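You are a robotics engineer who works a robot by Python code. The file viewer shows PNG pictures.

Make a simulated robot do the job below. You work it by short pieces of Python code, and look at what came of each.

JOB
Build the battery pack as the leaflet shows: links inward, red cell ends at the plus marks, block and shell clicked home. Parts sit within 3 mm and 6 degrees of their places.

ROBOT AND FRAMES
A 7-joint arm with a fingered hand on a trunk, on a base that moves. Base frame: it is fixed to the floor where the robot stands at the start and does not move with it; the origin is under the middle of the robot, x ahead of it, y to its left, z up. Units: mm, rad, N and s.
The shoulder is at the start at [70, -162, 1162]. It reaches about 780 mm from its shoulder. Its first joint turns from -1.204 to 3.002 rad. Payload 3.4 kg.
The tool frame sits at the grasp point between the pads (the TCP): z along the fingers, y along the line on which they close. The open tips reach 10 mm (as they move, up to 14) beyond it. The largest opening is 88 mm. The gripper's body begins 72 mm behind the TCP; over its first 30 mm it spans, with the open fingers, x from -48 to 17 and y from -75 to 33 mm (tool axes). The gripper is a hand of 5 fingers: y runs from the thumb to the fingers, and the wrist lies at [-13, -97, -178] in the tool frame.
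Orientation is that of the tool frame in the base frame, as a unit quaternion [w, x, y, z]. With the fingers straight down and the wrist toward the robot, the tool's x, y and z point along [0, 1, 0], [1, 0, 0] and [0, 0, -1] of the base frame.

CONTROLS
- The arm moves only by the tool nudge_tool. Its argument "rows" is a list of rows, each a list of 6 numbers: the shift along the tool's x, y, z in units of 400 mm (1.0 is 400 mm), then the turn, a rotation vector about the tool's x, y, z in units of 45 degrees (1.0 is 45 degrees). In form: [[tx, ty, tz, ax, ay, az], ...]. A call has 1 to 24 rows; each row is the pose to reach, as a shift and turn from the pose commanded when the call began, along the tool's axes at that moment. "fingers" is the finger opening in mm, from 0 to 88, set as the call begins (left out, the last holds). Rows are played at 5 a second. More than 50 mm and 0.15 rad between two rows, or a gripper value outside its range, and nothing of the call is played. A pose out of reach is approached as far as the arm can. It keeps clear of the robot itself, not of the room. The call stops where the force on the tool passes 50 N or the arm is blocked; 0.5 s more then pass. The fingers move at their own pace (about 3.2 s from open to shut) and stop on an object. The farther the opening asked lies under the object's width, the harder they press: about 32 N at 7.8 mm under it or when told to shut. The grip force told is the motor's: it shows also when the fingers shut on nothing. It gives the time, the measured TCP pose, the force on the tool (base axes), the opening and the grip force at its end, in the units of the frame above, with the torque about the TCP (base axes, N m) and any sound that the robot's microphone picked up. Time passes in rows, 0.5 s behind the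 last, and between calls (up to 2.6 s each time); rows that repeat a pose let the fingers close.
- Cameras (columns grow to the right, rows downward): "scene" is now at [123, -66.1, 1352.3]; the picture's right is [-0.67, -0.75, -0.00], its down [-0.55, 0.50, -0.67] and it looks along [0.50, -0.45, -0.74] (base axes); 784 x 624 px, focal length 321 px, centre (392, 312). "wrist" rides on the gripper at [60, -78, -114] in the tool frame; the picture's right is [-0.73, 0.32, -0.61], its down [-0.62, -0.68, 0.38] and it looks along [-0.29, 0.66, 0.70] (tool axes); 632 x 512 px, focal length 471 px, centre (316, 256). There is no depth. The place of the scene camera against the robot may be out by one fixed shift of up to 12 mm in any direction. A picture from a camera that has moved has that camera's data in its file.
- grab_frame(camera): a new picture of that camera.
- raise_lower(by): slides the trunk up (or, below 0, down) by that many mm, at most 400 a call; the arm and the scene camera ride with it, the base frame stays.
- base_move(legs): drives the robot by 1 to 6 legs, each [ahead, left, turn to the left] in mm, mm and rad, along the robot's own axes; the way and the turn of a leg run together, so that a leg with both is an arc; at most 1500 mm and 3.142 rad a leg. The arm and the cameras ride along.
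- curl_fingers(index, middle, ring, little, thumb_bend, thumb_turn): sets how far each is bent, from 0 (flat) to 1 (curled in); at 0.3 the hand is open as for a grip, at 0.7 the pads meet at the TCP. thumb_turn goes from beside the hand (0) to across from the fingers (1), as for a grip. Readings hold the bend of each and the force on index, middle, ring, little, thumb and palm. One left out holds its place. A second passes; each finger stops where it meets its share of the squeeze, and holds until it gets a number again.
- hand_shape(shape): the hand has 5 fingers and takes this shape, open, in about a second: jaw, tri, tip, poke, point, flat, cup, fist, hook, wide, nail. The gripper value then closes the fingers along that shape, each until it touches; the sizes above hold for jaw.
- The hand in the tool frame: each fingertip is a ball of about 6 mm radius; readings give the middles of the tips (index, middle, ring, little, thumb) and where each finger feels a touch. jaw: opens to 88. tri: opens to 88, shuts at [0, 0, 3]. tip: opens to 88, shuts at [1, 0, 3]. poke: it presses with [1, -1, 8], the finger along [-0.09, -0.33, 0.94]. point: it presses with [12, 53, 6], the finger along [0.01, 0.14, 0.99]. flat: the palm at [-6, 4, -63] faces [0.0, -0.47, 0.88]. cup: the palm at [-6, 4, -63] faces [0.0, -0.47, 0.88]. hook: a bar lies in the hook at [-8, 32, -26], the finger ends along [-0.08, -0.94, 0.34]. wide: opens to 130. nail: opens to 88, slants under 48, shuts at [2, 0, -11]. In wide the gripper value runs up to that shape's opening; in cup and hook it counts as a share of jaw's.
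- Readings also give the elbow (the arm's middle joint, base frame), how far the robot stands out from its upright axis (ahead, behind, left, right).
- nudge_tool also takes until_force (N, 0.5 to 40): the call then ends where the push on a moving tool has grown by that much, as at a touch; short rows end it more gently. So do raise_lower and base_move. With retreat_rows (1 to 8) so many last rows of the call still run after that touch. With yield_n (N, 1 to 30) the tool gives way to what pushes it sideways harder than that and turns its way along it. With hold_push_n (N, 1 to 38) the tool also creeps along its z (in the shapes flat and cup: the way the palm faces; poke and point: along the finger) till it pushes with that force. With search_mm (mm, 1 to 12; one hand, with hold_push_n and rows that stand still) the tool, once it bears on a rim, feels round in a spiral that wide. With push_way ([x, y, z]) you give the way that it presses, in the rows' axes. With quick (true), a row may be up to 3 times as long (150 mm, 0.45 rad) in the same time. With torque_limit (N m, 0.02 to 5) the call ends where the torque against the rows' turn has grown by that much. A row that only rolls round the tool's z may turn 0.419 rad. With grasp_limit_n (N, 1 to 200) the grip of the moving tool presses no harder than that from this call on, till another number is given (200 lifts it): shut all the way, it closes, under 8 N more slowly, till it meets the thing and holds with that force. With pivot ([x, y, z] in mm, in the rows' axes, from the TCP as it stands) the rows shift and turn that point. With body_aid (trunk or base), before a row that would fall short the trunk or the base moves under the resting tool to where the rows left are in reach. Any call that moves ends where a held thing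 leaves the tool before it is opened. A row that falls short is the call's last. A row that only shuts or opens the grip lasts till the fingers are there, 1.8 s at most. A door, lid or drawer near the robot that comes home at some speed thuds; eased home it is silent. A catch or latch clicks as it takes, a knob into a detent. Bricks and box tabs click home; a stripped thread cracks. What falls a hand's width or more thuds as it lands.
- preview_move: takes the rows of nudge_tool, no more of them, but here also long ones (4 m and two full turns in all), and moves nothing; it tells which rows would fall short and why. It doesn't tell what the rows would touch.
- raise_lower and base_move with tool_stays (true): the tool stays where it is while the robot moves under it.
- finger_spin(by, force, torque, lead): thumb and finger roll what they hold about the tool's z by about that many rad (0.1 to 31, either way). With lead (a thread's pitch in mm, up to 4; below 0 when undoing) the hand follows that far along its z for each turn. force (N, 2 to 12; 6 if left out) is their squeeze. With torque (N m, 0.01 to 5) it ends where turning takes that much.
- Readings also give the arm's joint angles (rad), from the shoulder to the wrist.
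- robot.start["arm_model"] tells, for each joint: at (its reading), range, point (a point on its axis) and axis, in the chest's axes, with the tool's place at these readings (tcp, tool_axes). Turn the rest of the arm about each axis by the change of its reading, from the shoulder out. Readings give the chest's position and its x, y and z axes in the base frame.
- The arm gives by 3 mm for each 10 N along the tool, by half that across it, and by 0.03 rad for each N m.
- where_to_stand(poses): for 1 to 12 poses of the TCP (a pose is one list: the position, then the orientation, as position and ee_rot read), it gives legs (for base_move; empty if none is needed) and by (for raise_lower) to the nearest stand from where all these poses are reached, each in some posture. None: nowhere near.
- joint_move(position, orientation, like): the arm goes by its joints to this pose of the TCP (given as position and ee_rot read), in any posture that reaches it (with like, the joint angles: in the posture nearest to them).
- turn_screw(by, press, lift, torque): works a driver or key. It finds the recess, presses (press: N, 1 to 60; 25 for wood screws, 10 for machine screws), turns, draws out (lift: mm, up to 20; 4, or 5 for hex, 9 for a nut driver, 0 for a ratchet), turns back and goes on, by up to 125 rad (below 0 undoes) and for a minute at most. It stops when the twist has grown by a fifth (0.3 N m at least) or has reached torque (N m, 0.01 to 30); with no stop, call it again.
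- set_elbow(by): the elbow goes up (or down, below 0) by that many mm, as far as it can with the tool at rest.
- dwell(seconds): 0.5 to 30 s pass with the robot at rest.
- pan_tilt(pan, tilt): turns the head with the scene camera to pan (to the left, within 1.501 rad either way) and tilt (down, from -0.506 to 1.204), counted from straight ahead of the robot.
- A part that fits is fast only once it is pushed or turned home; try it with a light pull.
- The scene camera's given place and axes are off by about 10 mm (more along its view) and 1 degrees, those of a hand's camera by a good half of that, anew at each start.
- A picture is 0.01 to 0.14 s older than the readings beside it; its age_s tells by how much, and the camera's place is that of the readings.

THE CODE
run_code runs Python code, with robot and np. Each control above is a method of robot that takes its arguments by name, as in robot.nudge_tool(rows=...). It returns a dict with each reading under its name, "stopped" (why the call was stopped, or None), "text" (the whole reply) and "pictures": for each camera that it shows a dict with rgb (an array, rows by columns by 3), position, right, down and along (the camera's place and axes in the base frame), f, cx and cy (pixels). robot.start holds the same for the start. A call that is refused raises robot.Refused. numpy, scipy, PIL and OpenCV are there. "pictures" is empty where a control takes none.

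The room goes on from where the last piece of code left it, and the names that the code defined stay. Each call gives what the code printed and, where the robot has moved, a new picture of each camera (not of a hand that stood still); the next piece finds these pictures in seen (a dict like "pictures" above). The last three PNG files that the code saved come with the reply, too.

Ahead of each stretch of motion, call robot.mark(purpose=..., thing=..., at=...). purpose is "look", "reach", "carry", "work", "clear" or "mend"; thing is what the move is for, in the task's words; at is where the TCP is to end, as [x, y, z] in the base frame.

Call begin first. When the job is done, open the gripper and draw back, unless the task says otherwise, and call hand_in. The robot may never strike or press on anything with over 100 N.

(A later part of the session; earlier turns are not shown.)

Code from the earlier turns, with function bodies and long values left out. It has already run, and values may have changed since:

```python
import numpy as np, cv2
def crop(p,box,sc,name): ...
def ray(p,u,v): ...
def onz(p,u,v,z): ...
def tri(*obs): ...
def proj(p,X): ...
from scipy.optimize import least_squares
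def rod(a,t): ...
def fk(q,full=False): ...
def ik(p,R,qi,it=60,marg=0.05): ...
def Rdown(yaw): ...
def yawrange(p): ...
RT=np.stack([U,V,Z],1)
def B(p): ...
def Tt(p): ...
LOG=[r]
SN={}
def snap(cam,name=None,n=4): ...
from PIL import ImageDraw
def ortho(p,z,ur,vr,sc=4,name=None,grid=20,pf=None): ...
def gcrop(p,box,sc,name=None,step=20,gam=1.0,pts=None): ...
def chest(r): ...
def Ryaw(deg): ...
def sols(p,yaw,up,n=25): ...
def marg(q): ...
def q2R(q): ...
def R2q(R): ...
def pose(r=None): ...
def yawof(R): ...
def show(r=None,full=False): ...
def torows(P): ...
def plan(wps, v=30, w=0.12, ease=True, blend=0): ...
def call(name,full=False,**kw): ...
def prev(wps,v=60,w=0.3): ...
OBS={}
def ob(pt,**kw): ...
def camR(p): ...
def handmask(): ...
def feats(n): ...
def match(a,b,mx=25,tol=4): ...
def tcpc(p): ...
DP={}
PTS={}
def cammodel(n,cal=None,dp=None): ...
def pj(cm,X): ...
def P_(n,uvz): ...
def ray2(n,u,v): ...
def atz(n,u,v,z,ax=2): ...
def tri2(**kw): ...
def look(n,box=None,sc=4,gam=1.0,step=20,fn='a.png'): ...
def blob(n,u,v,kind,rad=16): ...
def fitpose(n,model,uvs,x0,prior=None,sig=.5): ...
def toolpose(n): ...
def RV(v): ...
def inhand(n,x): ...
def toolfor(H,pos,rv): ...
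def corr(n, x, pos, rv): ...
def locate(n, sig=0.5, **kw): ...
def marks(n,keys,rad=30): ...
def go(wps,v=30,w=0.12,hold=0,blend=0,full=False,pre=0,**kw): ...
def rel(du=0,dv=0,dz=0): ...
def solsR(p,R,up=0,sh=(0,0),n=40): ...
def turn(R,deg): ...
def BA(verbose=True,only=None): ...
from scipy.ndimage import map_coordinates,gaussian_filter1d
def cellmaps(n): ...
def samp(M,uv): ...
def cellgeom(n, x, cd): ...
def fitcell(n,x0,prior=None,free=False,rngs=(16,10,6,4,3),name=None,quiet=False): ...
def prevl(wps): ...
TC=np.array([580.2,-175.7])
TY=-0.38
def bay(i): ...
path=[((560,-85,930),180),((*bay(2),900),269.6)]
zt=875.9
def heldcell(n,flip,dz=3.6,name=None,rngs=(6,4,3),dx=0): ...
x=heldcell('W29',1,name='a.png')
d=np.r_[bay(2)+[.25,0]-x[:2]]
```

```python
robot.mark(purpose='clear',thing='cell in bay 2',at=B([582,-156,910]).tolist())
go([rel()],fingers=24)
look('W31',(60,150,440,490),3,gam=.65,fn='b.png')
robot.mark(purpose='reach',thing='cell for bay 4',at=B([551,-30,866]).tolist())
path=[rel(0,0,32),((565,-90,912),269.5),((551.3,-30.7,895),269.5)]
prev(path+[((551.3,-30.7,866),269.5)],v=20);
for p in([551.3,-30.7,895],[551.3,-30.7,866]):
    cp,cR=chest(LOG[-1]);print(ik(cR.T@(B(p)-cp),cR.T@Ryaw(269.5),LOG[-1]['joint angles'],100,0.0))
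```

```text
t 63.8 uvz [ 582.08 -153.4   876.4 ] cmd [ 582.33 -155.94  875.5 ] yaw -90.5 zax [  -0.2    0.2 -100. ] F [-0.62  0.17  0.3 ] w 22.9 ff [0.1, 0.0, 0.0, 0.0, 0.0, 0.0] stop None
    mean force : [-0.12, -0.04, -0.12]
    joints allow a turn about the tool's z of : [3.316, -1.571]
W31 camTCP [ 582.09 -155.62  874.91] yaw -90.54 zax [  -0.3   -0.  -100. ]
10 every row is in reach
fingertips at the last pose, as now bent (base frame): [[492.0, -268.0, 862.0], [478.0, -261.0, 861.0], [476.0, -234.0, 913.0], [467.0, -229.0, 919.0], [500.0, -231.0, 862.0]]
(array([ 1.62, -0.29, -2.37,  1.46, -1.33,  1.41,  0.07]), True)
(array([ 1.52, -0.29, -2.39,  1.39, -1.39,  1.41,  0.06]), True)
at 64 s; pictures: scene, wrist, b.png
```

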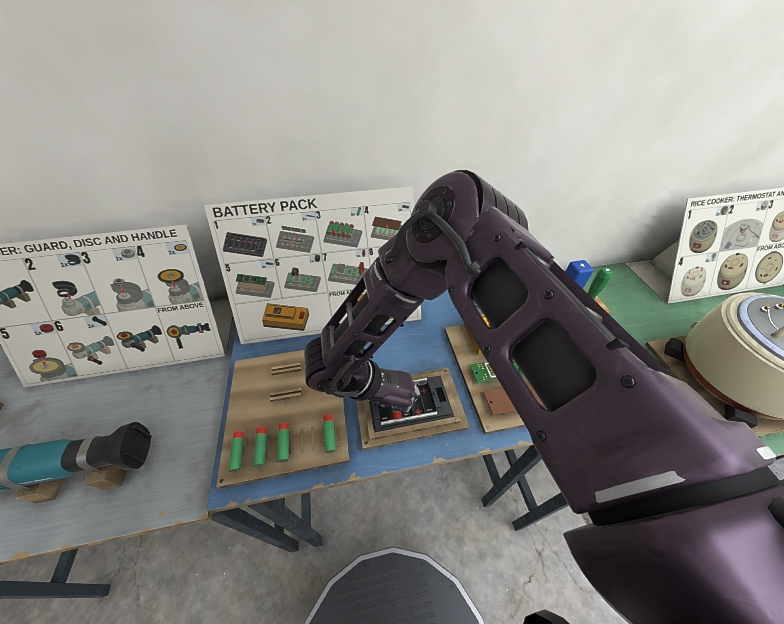

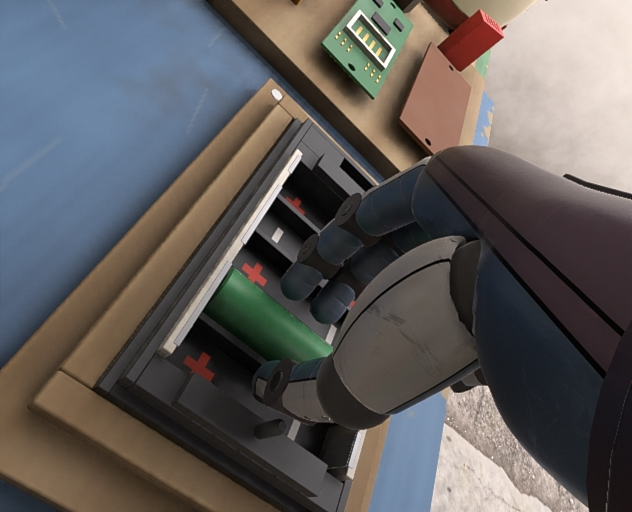

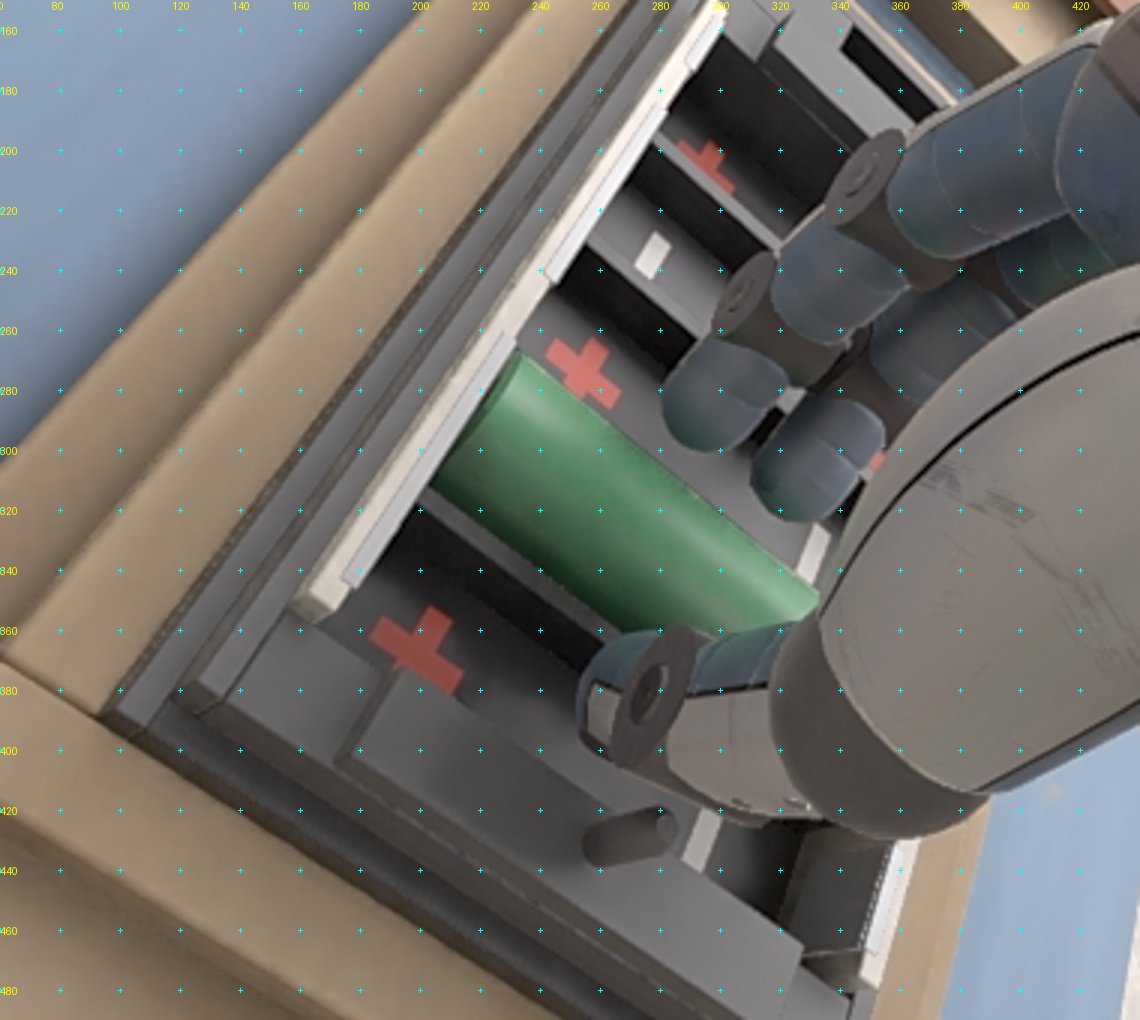

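```python
def Ry(yaw,tilt=0): return Ryaw(yaw)@RV([tilt,0,0])
Rc=Ry(269.5,5)
go([rel(0,0,32),((565,-90,912),Rc),((551,-31,893),Rc)],v=20,blend=.8,fingers=27,full=True)
look('W32');x=fitcell('W32',[550.3,-30,863,-.5,0],prior=lambda x:[(x[2]-863)/.3,x[4]/.2],rngs=(8,5,3),name='a.png')
```

```text
t 66.4 uvz [551.21 -29.45 891.1 ] cmd [551. -31. 893.] yaw -90.5 zax [  0.3   8.4 -99.6] F [ 0.23  0.21 -0.3 ] w 24.9 ff [0.0, 0.0, 0.0, 0.1, 0.0, 0.1] stop None
    joints allow a turn about the tool's z of : [5.585, -1.92]
    tips [[7.9, 19.8, 3.5], [-8.3, 19.0, 4.1], [-21.2, -6.0, -46.2], [-30.7, -7.1, -52.1], [-1.1, -19.7, 2.5]] q [1.587, -0.194, -2.286, 1.531, -1.44, 1.412, 0.11] M [ 0.01 -0.03  0.02] trunk [-749.0, 191.0]
W32 camTCP [549.75 -30.98 892.39] yaw -90.40 zax [  0.2   8.3 -99.7]
cell W32 [550.81 -28.83 863.28  -0.04  -0.09] sd [0.1 0.1 0.3 0.2 0.2] inl 49 / 74
at 66 s; pictures: scene, wrist, a.png
```

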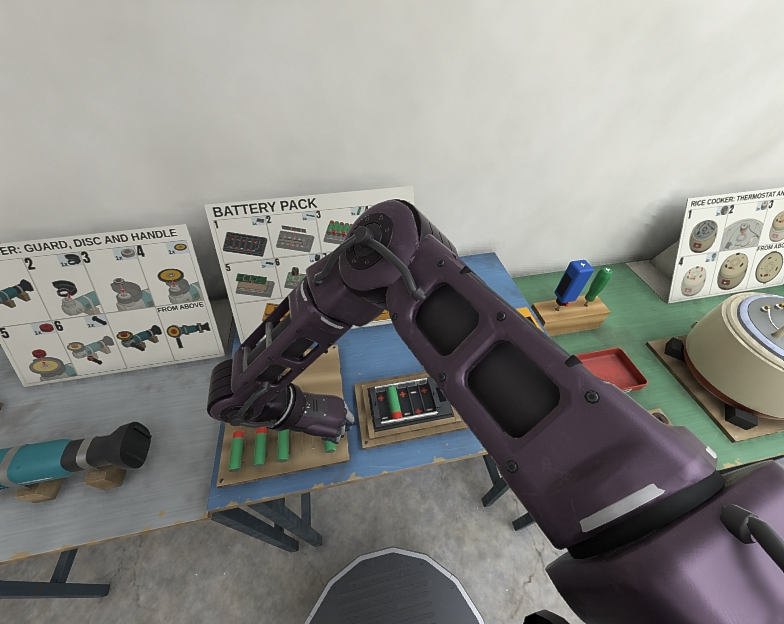

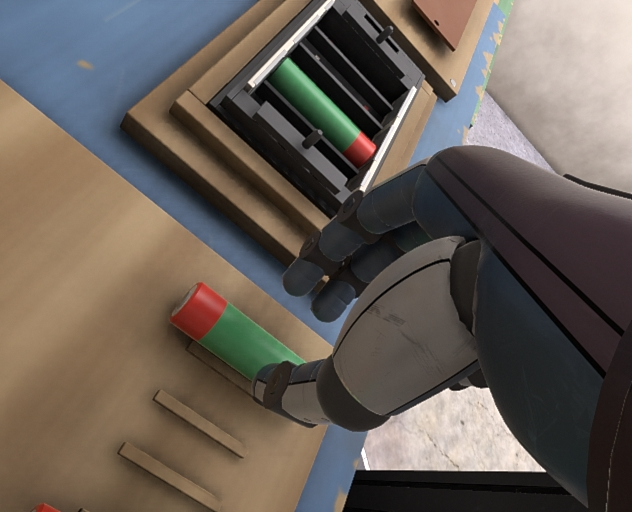

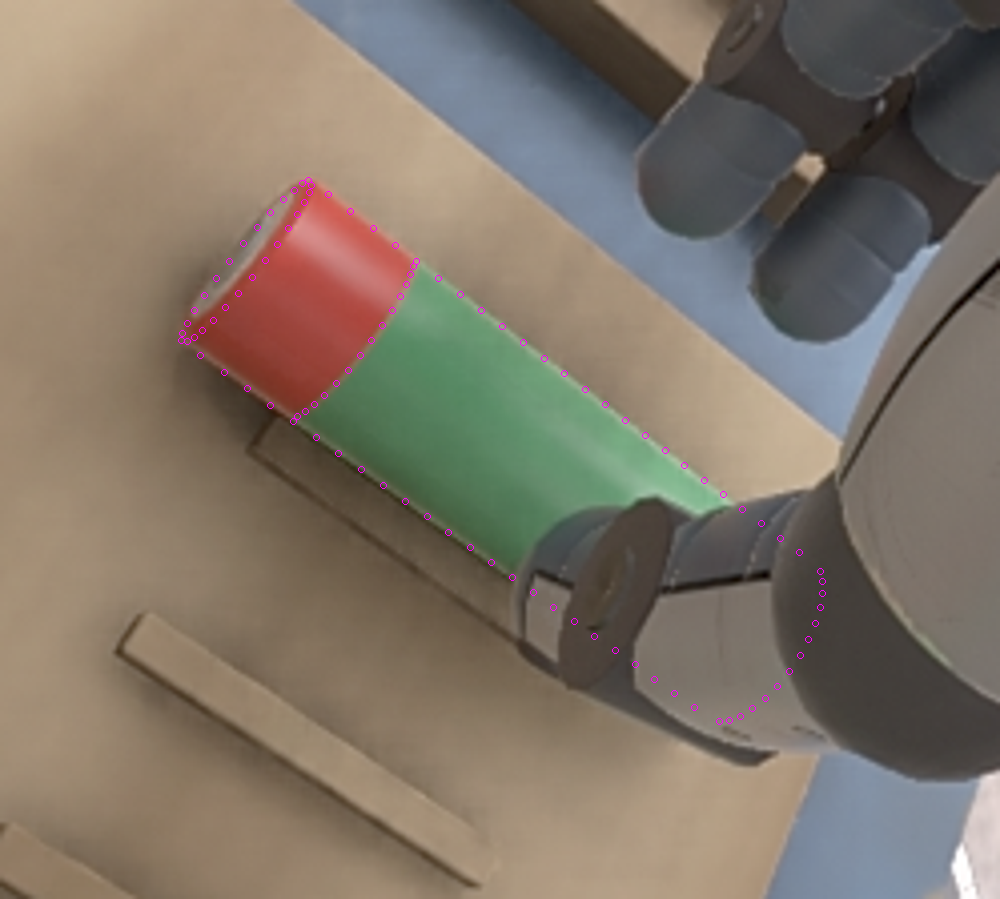

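```python
def heldcell(n,sg=-1,dz=3.6,name=None,rngs=(6,4,3),dx=0,sp=.35):
    p,R=toolpose(n);c=p+R@[dx,-1,dz];a=sg*R[:,0];ya=np.degrees(np.arctan2(a[1],a[0]));pi=np.degrees(np.arcsin(a[2]))
    x=fitcell(n,[*c,ya,pi],prior=lambda x:[((R.T@(x[:3]-p))[2]-dz)/.15,(x[4]-pi)/sp,(x[3]-ya)/.6],rngs=rngs,name=name)
    print('   in hand',R.T@(x[:3]-p),round(x[3]-ya,1),round(x[4]-pi,1));return x
go([rel(1.2,.7,-25.5)],v=12)
go([rel()],fingers=0,grasp_limit_n=10,hold=1,full=True)
look('W33');x=fitcell('W33',[550.5,-30,863,-.5,0],prior=lambda x:[(x[2]-863)/.2,x[4]/.2],rngs=(8,5,3))
p,R=toolpose('W33');print(R.T@(x[:3]-p))
robot.mark(purpose='carry',thing='cell for bay 4',at=B([*bay(4),875]).tolist())
go([rel(0,0,35)],v=12,full=True)
look('W34');heldcell('W34',1,name='a.png')
path=[((560,-115,930),180),((*bay(4),900),89.6)]
prev(path,v=30,w=.14);
```

```text
t 67.5 uvz [550.82 -29.29 866.1 ] cmd [552.2 -30.3 867.5] yaw -90.5 zax [  0.3   8.4 -99.6] F [ 0.45 -0.02 -0.3 ] w 24.9 ff [0.0, 0.0, 0.1, 0.0, 0.0, 0.0] stop None
    joints allow a turn about the tool's z of : [5.585, -1.745]
t 69.1 uvz [550.74 -29.11 866.2 ] cmd [552.2 -30.3 867.5] yaw -90.5 zax [  0.3   8.4 -99.6] F [ 0.71 -1.11  0.3 ] w 12.2 ff [4.9, 5.0, 0.0, 0.0, 9.2, 0.0] stop None
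    mean force : [-0.25, -0.26, 0.05]
    touch : [[8.6, 7.3, 4.2], [-7.1, 7.7, 5.0], None, None, [0.0, -10.3, 3.0]]
    joints allow a turn about the tool's z of : [5.585, -1.745]
    tips [[7.6, 11.9, 3.0], [-6.9, 11.6, 3.5], [-20.3, -6.1, -50.7], [-30.1, -7.0, -56.6], [0.0, -13.7, 3.2]] q [1.506, -0.202, -2.304, 1.461, -1.492, 1.408, 0.099] M [ 0.01  0.02 -0.06] trunk [-749.0, 191.0]
W33 camTCP [550.07 -29.05 865.91] yaw -90.60 zax [  0.2   8.6 -99.6]
cell W33 [550.84 -26.91 863.05   0.77  -0.06] sd [0.1 0.1 0.2 0.3 0.2] inl 37 / 64
[ 0.74 -1.9   3.03]
t 70.3 uvz [549.46 -28.69 901.8 ] cmd [552.2 -30.3 902.5] yaw -90.5 zax [  0.3   8.4 -99.6] F [ 0.98 -0.   -0.1 ] w 12.1 ff [4.9, 4.8, 0.0, 0.0, 9.5, 0.0] stop None
    touch : [[8.2, 8.6, 3.9], [-8.2, 7.6, 4.2], None, None, [0.4, -9.8, 2.8]]
    joints allow a turn about the tool's z of : [5.585, -1.92]
    tips [[7.6, 11.9, 3.0], [-8.2, 12.7, 3.8], [-20.9, -5.5, -54.1], [-30.5, -6.3, -59.2], [0.0, -13.7, 3.2]] q [1.613, -0.194, -2.283, 1.548, -1.421, 1.412, 0.11] M [0.02 0.06 0.01] trunk [-749.0, 191.0]
W34 camTCP [549.31 -29.64 901.5 ] yaw -90.54 zax [  0.3   8.4 -99.6]
cell W34 [549.63 -27.65 898.15  -0.65   0.47] sd [0.1 0.1 0.2 0.2 0.3] inl 41 / 63
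   in hand [ 0.29 -1.71  3.51] -0.1 0.3
23 every row is in reach
fingertips at the last pose, as now bent (base frame): [[449.0, -398.0, 896.0], [464.0, -404.0, 895.0], [469.0, -425.0, 953.0], [478.0, -430.0, 958.0], [446.0, -425.0, 896.0]]
at 70 s; pictures: scene, wrist, a.png
```

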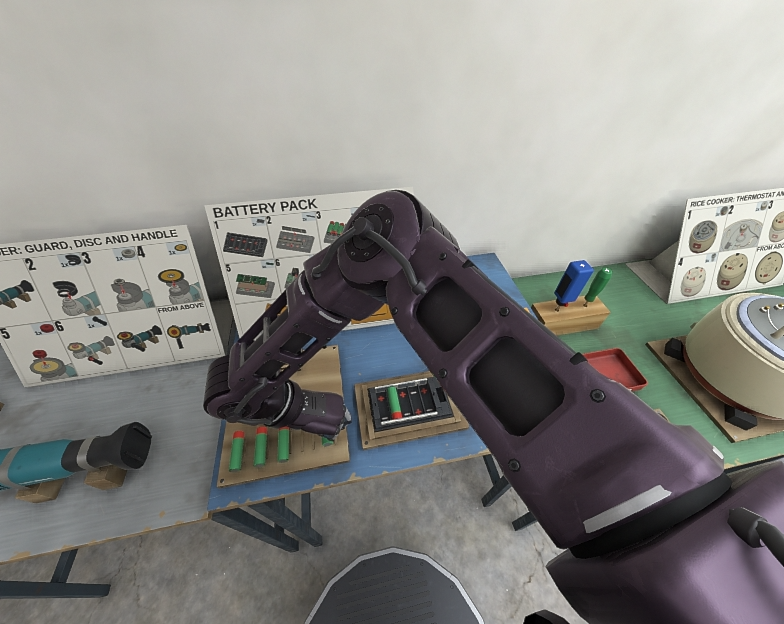

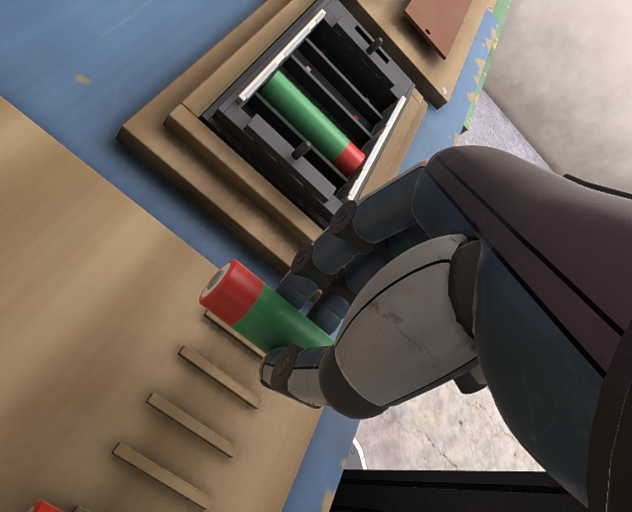

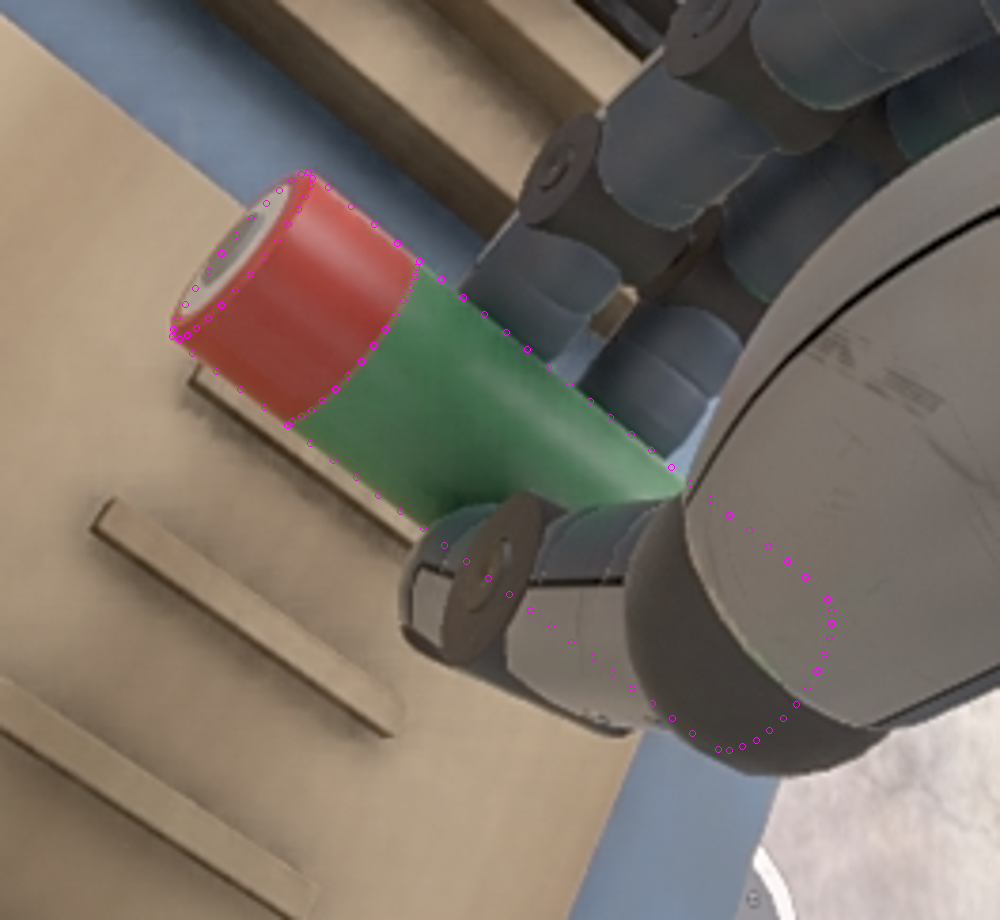

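```python
go([((560,-115,930),180),((*(bay(4)+[1.3,.8]),900),89.6)],v=30,w=.14,blend=2,full=True)
look('W35')
def TW(a,b,z): return np.r_[TC+RV([0,0,TY])[:2,:2]@[a,b],z]
HM=np.zeros((512,632),np.uint8)
cv2.fillPoly(HM,[np.array([[632,165],[450,135],[325,200],[290,245],[268,290],[290,335],[240,360],[240,410],[300,440],[400,435],[500,410],[570,512],[632,512]])],1)
CM=HM.copy();cv2.fillPoly(CM,[np.array([[238,250],[190,300],[270,370],[350,340]])],1)
def findedges(n,segs,rg,mask,stepmm=3,thr=2.0):
    img=SN[n]['rgb'].astype(float)**.6*9.2;out=[]
    for si,(a,b) in enumerate(segs):
        a=np.array(a,float);b=np.array(b,float);k=max(3,int(np.linalg.norm(b-a)/stepmm));ts=(np.arange(k)+.5)/k
        P=a+ts[:,None]*(b-a);o,R,*_=cammodel(n)
        uv=P_(n,P);tt=P_(n,P+(b-a)*1e-3)-uv;nn=np.stack([-tt[:,1],tt[:,0]],1);nn/=np.linalg.norm(nn,axis=1)[:,None]
        ss=np.arange(-rg-2,rg+2.01,.2);Q=uv[:,None]+nn[:,None]*ss[None,:,None];tn=np.stack([nn[:,1],-nn[:,0]],1)[:,None]
        col=np.mean([np.stack([samp(img[...,c],Q+tn*d) for c in range(3)],-1) for d in(-1.5,0,1.5)],0)
        gr=np.linalg.norm(gaussian_filter1d(col,3,axis=1,order=1),axis=-1)*5
        for i in range(k):
            u,v=uv[i]
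            if not(4<u<img.shape[1]-4 and 4<v<img.shape[0]-4) or (mask is not None and mask[int(v),int(u)]) or ((B(P[i])-o)@R[:,2])<20:continue
            j=10+np.argmax(gr[i,10:-10])
            if gr[i,j]<thr or j in(10,len(ss)-11):continue
            out.append((si,ts[i],Q[i,j],nn[i],gr[i,j]))
    return out
def eres(n,segs,E,dp=None):
    if not E:return np.zeros(0)
    S=np.array(segs,float);si=np.array([e[0] for e in E]);t=np.array([e[1] for e in E])[:,None]
    P=S[si,0]*(1-t)+S[si,1]*t
    return ((pj(cammodel(n,dp=dp),P@RT.T)-np.array([e[2] for e in E]))*np.array([e[3] for e in E])).sum(1)
def overlay(n,segs,box,sc,name,gam=.7,step=0,col=(255,0,255)):
    im=gcrop(SN[n],box,sc,None,step=step,gam=gam);D=ImageDraw.Draw(im)
    for a,b in segs:
        uv=(P_(n,np.linspace(a,b,max(3,int(np.linalg.norm(np.array(b)-a)/1.2))))-box[:2])*sc
        for u,v in uv:D.rectangle([u-.5,v-.5,u+.5,v+.5],fill=col)
    im.save(name)
def rect(a0,a1,b0,b1,z): c=[TW(a0,b0,z),TW(a0,b1,z),TW(a1,b1,z),TW(a1,b0,z)];return [(c[i],c[(i+1)%4]) for i in range(4)]
def fixsegs(g): return rect(*g[0:5])+rect(*g[5:10])
g=np.array([-65,65,-106,90.6,853.5,-54.5,54.3,-93,76.3,862.3])
ims=['W9','W10','W18','W19','W29','W1','W2']
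for rg in(8,5,3,2):
    E={n:findedges(n,fixsegs(g),rg,CM,thr=5) for n in ims}
    g=least_squares(lambda g:np.concatenate([eres(n,fixsegs(g),E[n]) for n in ims]),g,loss='cauchy',f_scale=rg/4).x;print(g)
overlay('W29',fixsegs(g),(0,0,632,512),2,'b.png')
overlay('W35',fixsegs(g),(0,0,632,512),2.2,'a.png')
```

```text
t 75.6 uvz [ 579.78 -194.39  899.3 ] cmd [ 581.36 -196.45  900.  ] yaw 89.6 zax [  -0.2   -0.  -100. ] F [-0.34 -0.48  0.  ] w 12.1 ff [4.8, 4.8, 0.0, 0.0, 9.5, 0.0] stop None
    touch : [[8.0, 7.7, 4.9], [-8.4, 8.3, 3.9], None, None, [-0.1, -10.2, 2.6]]
    joints allow a turn about the tool's z of : [0.175, -4.712]
    tips [[7.6, 11.9, 3.0], [-8.2, 12.7, 3.8], [-20.9, -5.5, -54.1], [-30.5, -6.3, -59.2], [0.0, -13.7, 3.2]] q [1.56, 0.846, -2.248, 1.78, -0.956, 0.468, 1.944] M [-0.01 -0.04 -0.02] trunk [-749.0, 191.0]
W35 camTCP [ 581.02 -194.32  900.13] yaw 89.58 zax [  -0.3   -0.  -100. ]
[ -65.     64.81 -108.14   91.05  853.42  -54.16   54.14  -93.59   76.63  862.07]
[ -65.06   64.77 -108.17   91.04  853.47  -54.13   54.13  -93.76   76.62  862.16]
[ -65.1    64.74 -108.14   91.03  853.5   -54.1    54.11  -93.7    76.62  862.12]
[ -65.15   64.72 -108.14   91.03  853.5   -54.13   54.07  -93.71   76.58  862.24]
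at 76 s; pictures: scene, wrist, b.png, a.png
```

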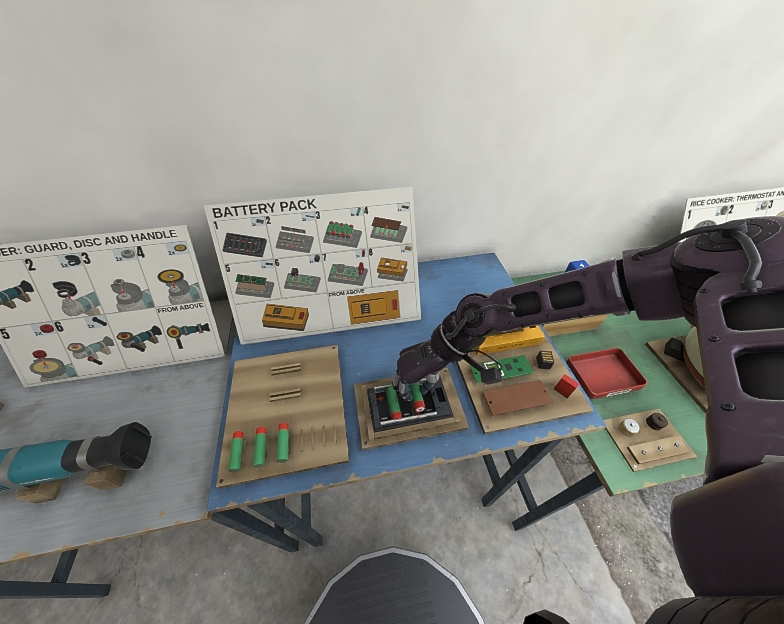

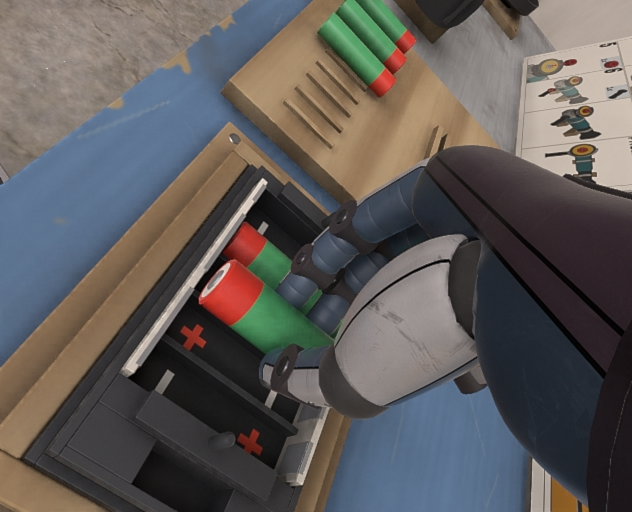

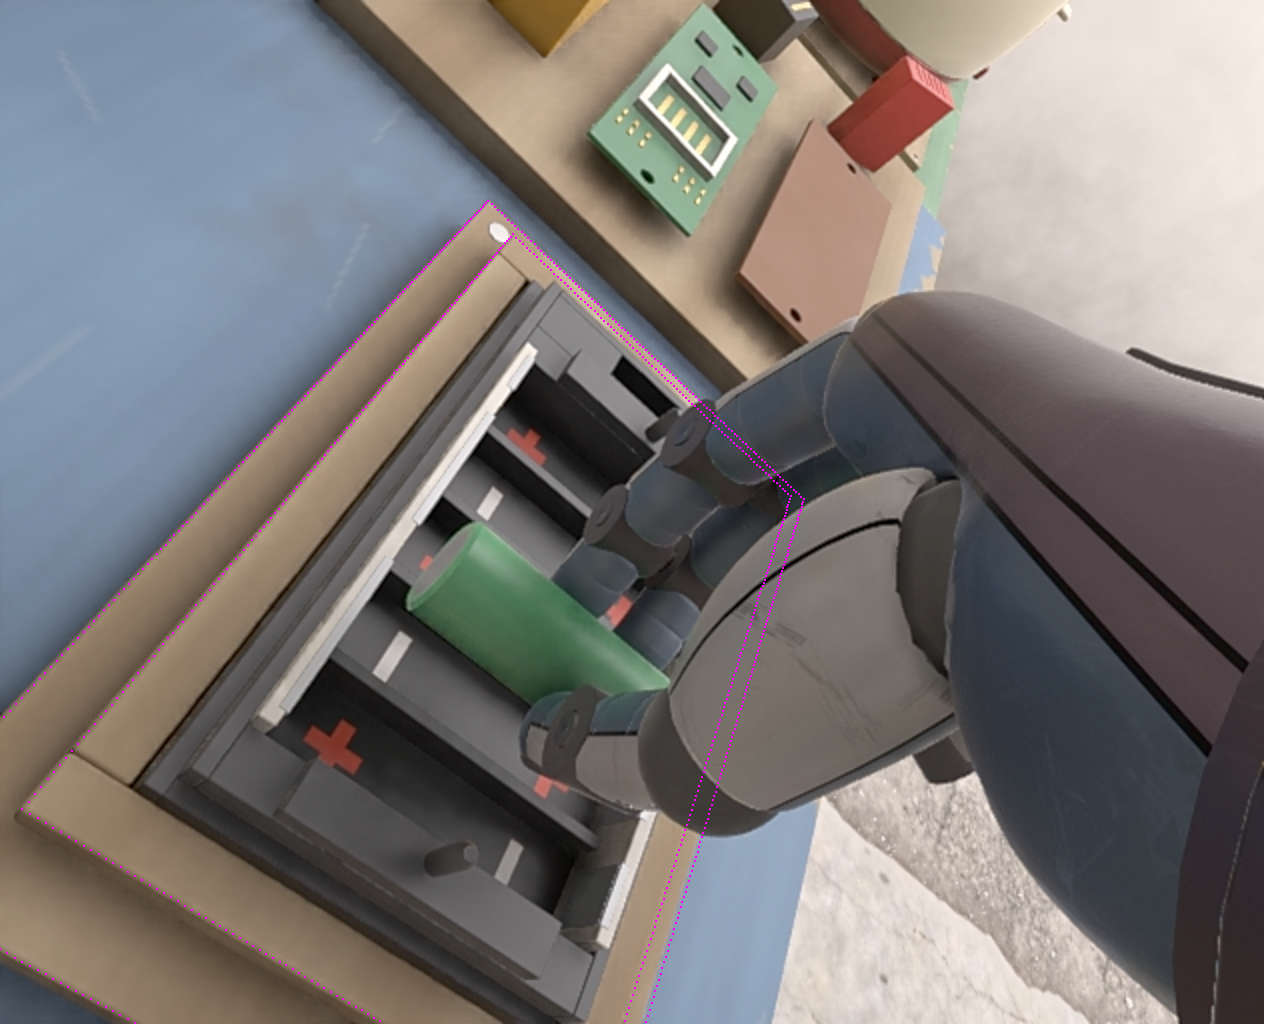

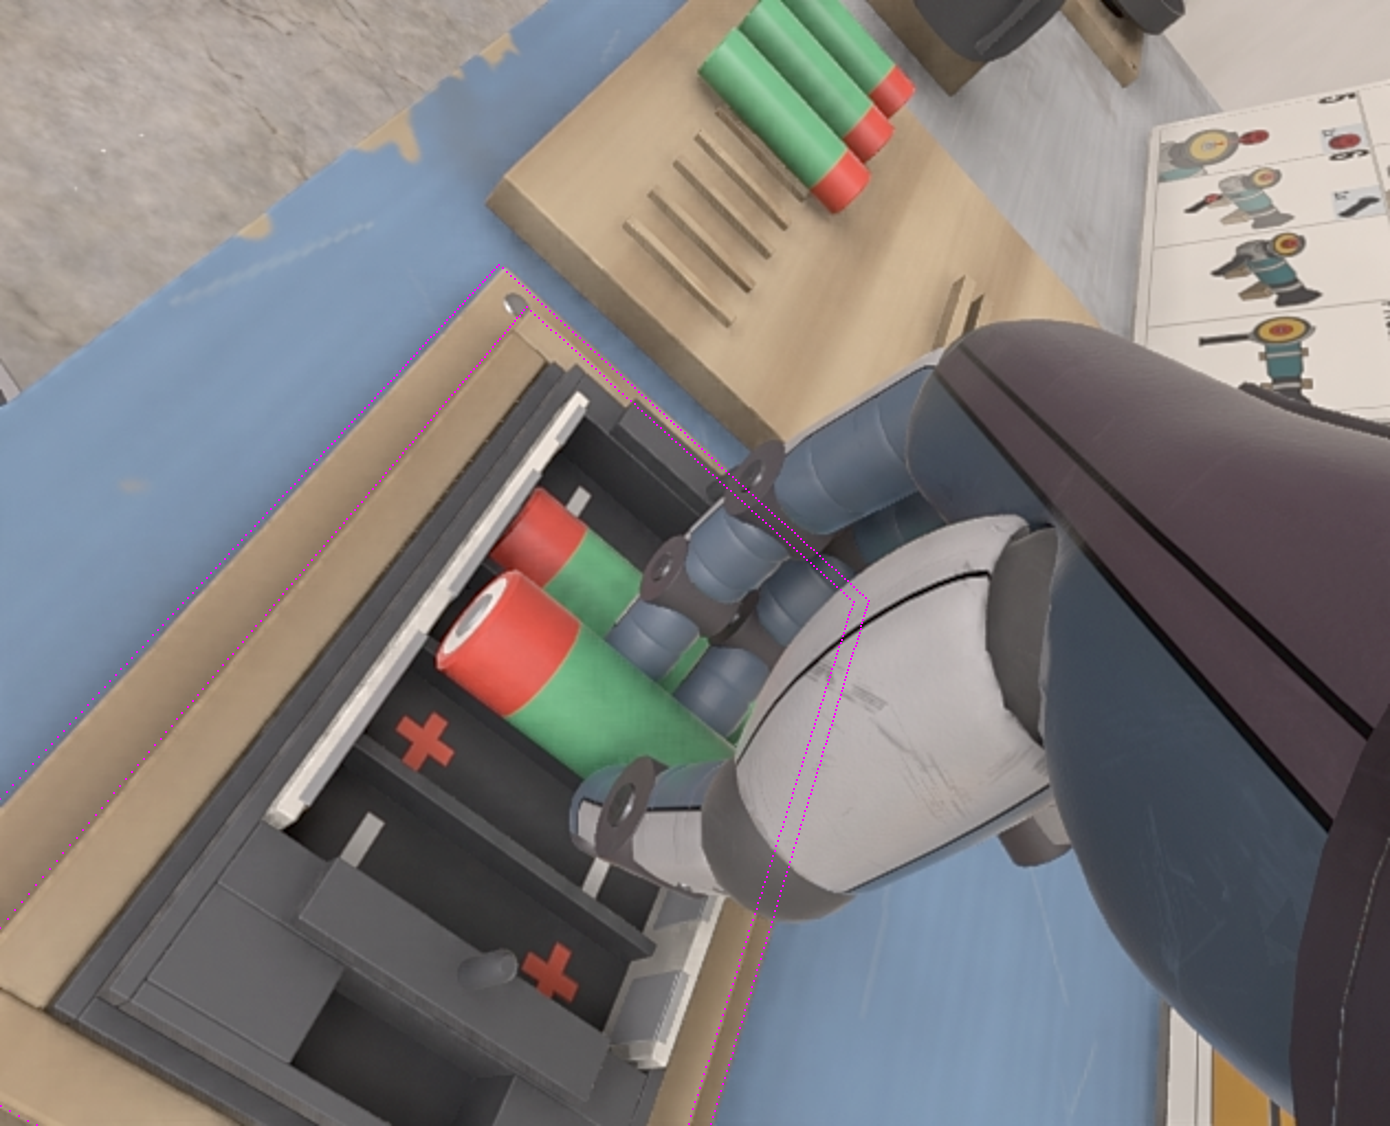

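```python
FIX=fixsegs(g)
STR=[(TW(sg*36.6,-51,875.9),TW(sg*36.6,51,875.9)) for sg in(-1,1)]
def autoloc(n,segs=None,mask=None,pts={},rgs=(5,3,2),name=None):
    segs=segs or FIX;mask=CM if mask is None else mask;DP[n]=np.zeros(6)
    X=np.array([PTS[k] for k in pts]).reshape(-1,3);uv=np.array(list(pts.values())).reshape(-1,2)
    for rg in rgs:
        E=findedges(n,segs,rg,mask,thr=3)
        f=lambda d:np.r_[eres(n,segs,E,d)/1.0,np.tile((pj(cammodel(n,dp=d),X@RT.T)-uv).ravel(),8),np.repeat(np.r_[d[:3]/.8,d[3:]/.001],9)/3]
        o=least_squares(f,DP[n],x_scale=[1,1,1,.002,.002,.002],loss='cauchy',f_scale=max(.6,rg/3));DP[n]=o.x
    e=o.fun[:len(E)];print('loc',n,Tt(o.x[:3]),Tt(o.x[3:])*57.3,'inl',int((abs(e)<.7).sum()),'/',len(e),'pts',o.fun[len(E):len(E)+uv.size].round(1),'TCP',toolpose(n)[0])
    if name:overlay(n,segs,(0,0,632,512),2.2,name)
autoloc('W35')
autoloc('W35',pts=dict(p4=blob('W35',193.5,337,'p',22),p5=blob('W35',250.5,441.5,'p',22),pinRtop=(229.5,438.5)))
x=heldcell('W35',1,name='a.png')
fitcell('W35',[*bay(2),866.8,179.6,0],prior=lambda x:[(x[2]-866.8)/.2,x[4]/.2,(x[3]-179.6)/.3],rngs=(5,3));
autoloc('W32');fitcell('W32',[*bay(2),866.8,179.6,0],prior=lambda x:[(x[1]-bay(2)[1])/.3,x[4]/1,(x[3]-179.6)/.3],rngs=(5,3));
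```

```text
loc W35 [-0.83 -1.21  0.4 ] [-0.02  0.02  0.12] inl 150 / 162 pts [] TCP [ 580.2  -195.53  900.54]
loc W35 [-0.94  0.08  0.24] [-0.36 -0.12  0.09] inl 137 / 158 pts [ 0.1 -0.3 -0.4  0.7  0.2 -0.4] TCP [ 580.08 -194.24  900.37]
cell W35 [ 579.72 -196.08  896.88  179.69    0.14] sd [0.1 0.1 0.2 0.3 0.3] inl 33 / 53
   in hand [ 0.35 -1.82  3.5 ] 0.0 0.1
cell W35 [ 580.76 -154.28  866.75  179.46   -0.02] sd [0.1 0.2 0.2 0.3 0.2] inl 23 / 60
loc W32 [ 0.12 -0.28 -0.55] [0.02 0.02 0.  ] inl 186 / 211 pts [] TCP [549.87 -31.26 891.84]
cell W32 [ 581.32 -153.9   868.19  179.47    0.15] sd [0.1 0.3 0.2 0.3 0.3] inl 39 / 80
at 76 s; pictures: a.png
```

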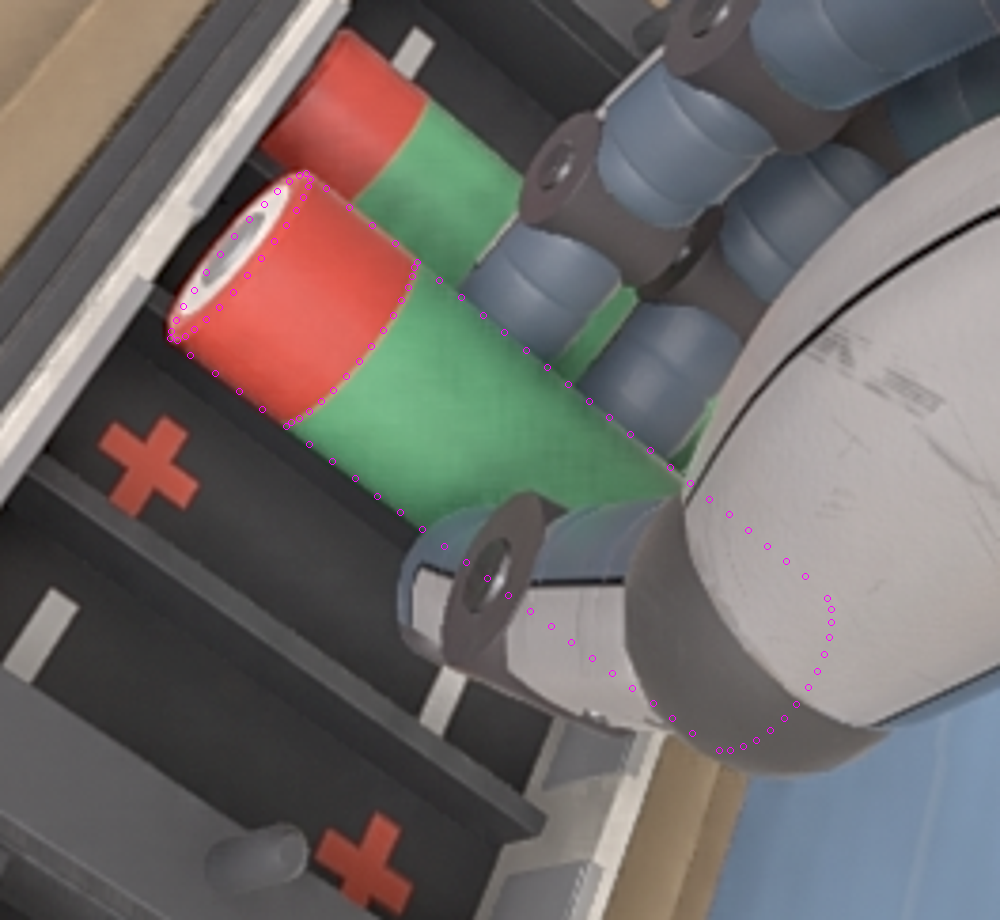

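```python
d=[.8,-.7]
go([rel(*d,888-x[2]),rel(*d,871-x[2])],v=3.5,until_force=2.5,full=True)
look('W36',(60,150,440,490),3.5,gam=.65)
```

```text
t 78.1 uvz [ 581.07 -194.59  875.1 ] cmd [ 582.16 -197.15  876.06] yaw 89.7 zax [  -0.2   -0.2 -100. ] F [ 0.01 -0.76 -0.5 ] w 12.5 ff [4.1, 5.6, 0.0, 0.0, 9.8, 0.0] stop stopped in row 9: the force on the tool changed by as much as was asked; the commanded pose now lies on the row's line, as far along as the tool got
    touch : [[7.2, 7.7, 3.6], [-6.7, 7.9, 2.8], None, None, [-0.5, -10.0, 1.9]]
    joints allow a turn about the tool's z of : [0.175, -4.538]
    stopped in row 9 : the force on the tool changed by as much as was asked; the commanded pose now lies on the row's line, as far along as the tool got
    tips [[7.0, 12.0, 2.9], [-7.0, 11.4, 2.7], [-21.0, -4.2, -55.0], [-31.4, -5.2, -60.0], [0.0, -13.7, 3.2]] q [1.477, 0.824, -2.218, 1.716, -0.939, 0.454, 1.883] M [0.02 0.01 0.  ] trunk [-750.0, 190.0]
W36 camTCP [ 581.56 -193.87  875.08] yaw 89.72 zax [  -0.2   -0.1 -100. ]
at 78 s; pictures: scene, wrist, a.png
```

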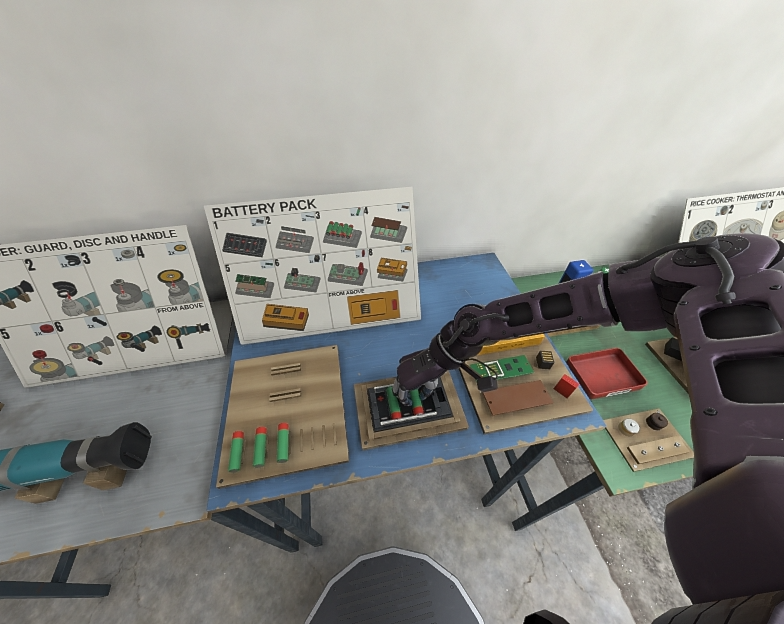

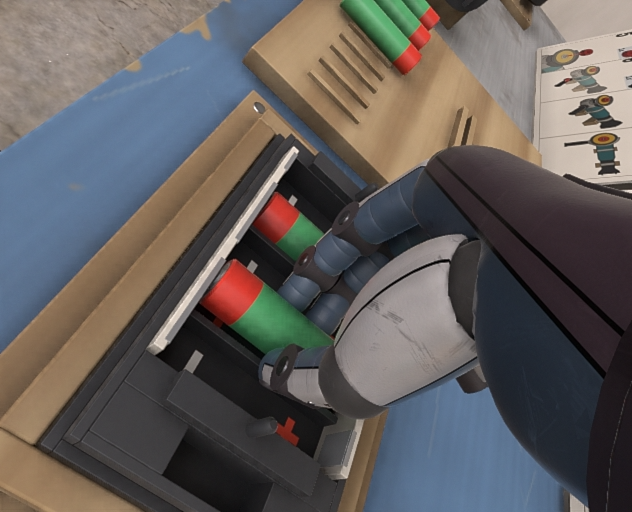

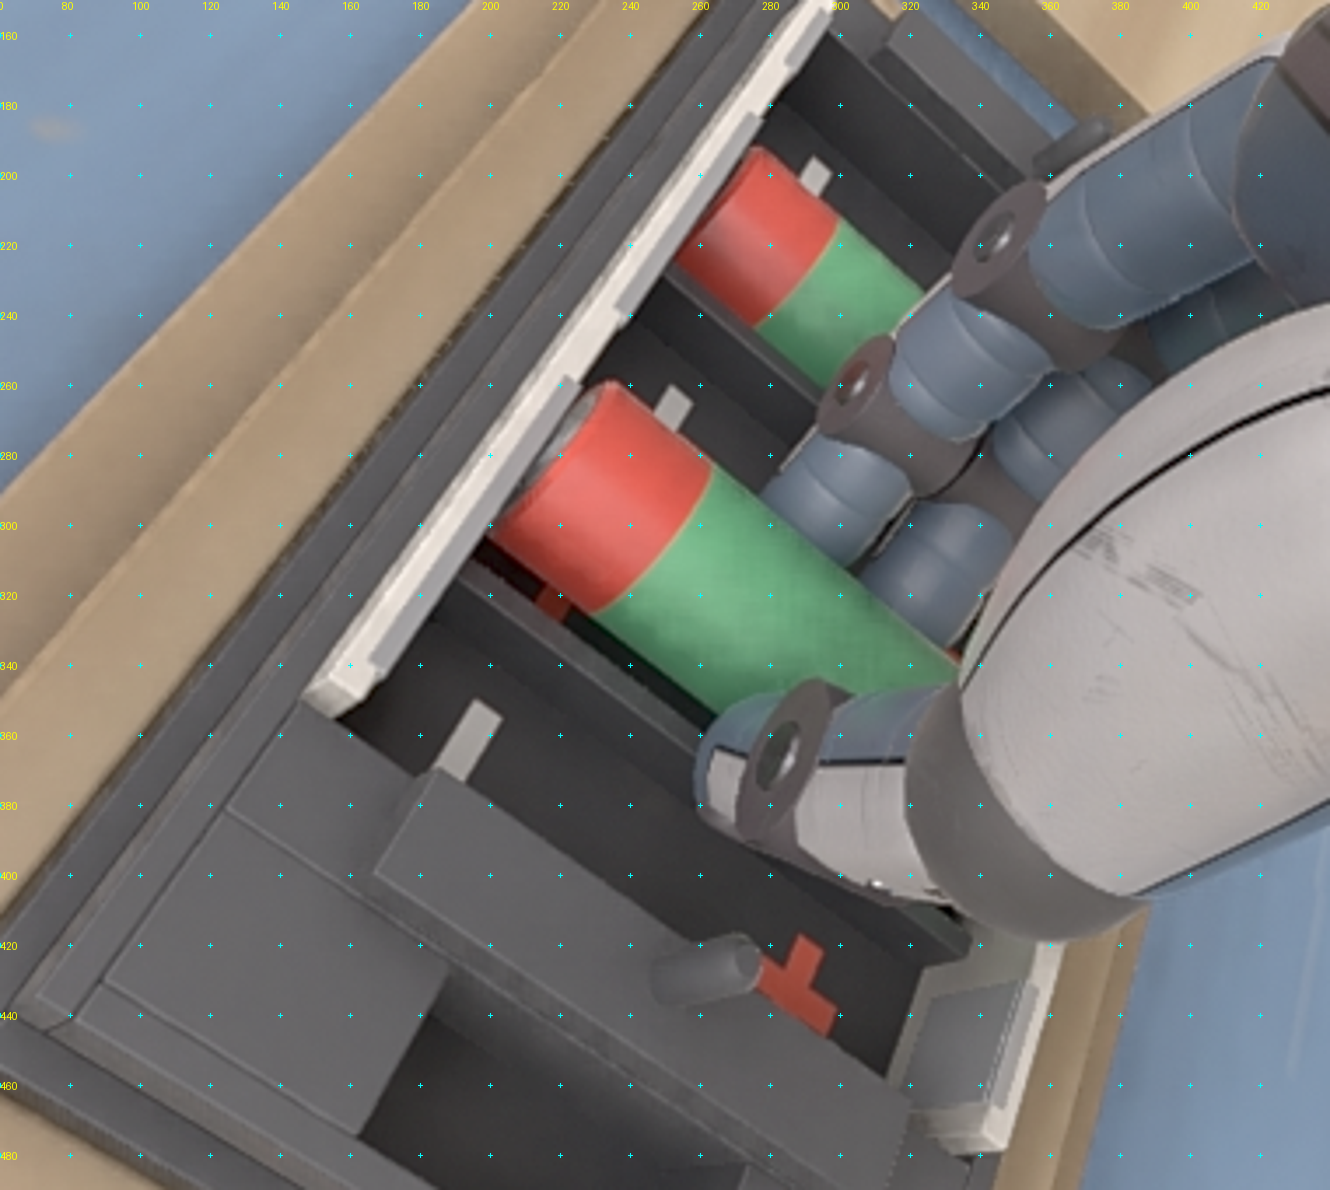

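```python
robot.mark(purpose='clear',thing='cell in bay 4',at=B([582,-197,908]).tolist())
go([rel()],fingers=23)
look('W37',(60,150,440,490),3,gam=.65,fn='b.png')
robot.mark(purpose='reach',thing='cell for bay 3',at=B([551,50,866]).tolist())
go([rel(0,0,32),((565,-70,918),89.5),((551.8,49.3,893),89.5)],v=30,blend=.8,fingers=27,full=True)
look('W38');x=fitcell('W38',[551,50.3,863,-.5,0],prior=lambda x:[(x[2]-863)/.3,x[4]/.2],rngs=(8,5,3),name='a.png')
```

```text
t 79.5 uvz [ 581.12 -194.46  875.4 ] cmd [ 582.16 -197.15  876.06] yaw 89.7 zax [   0.    -0.2 -100. ] F [ 0.38 -0.38 -0.5 ] w 20.6 ff [0.0, 0.0, 0.0, 0.0, 0.1, 0.0] stop None
    mean force : [0.34, 0.1, -0.15]
    joints allow a turn about the tool's z of : [0.175, -4.538]
W37 camTCP [ 581.63 -193.73  875.39] yaw 89.74 zax [  -0.2   -0.1 -100. ]
t 82.3 uvz [548.82  48.58 890.8 ] cmd [551.8  49.3 893. ] yaw 89.7 zax [  -0.2   -0.2 -100. ] F [0.26 0.66 0.2 ] w 24.3 ff [0.0, 0.0, 0.0, 0.0, 0.1, 0.0] stop None
    joints allow a turn about the tool's z of : [0.0, -1.745]
    tips [[7.2, 18.8, 2.4], [-7.6, 18.5, 3.6], [-20.9, -5.7, -47.2], [-30.8, -7.1, -52.5], [-0.3, -19.9, 3.2]] q [1.719, -0.052, -2.534, 1.7, -0.763, -0.066, 2.47] M [ 0.03  0.01 -0.02] trunk [-750.0, 190.0]
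W38 camTCP [552.48  51.38 892.97] yaw 89.76 zax [  -0.1   -0.2 -100. ]
cell W38 [553.42  53.67 863.17  -0.62   0.12] sd [0.1 0.2 0.3 0.3 0.2] inl 40 / 57
at 82 s; pictures: scene, wrist, b.png, a.png
```

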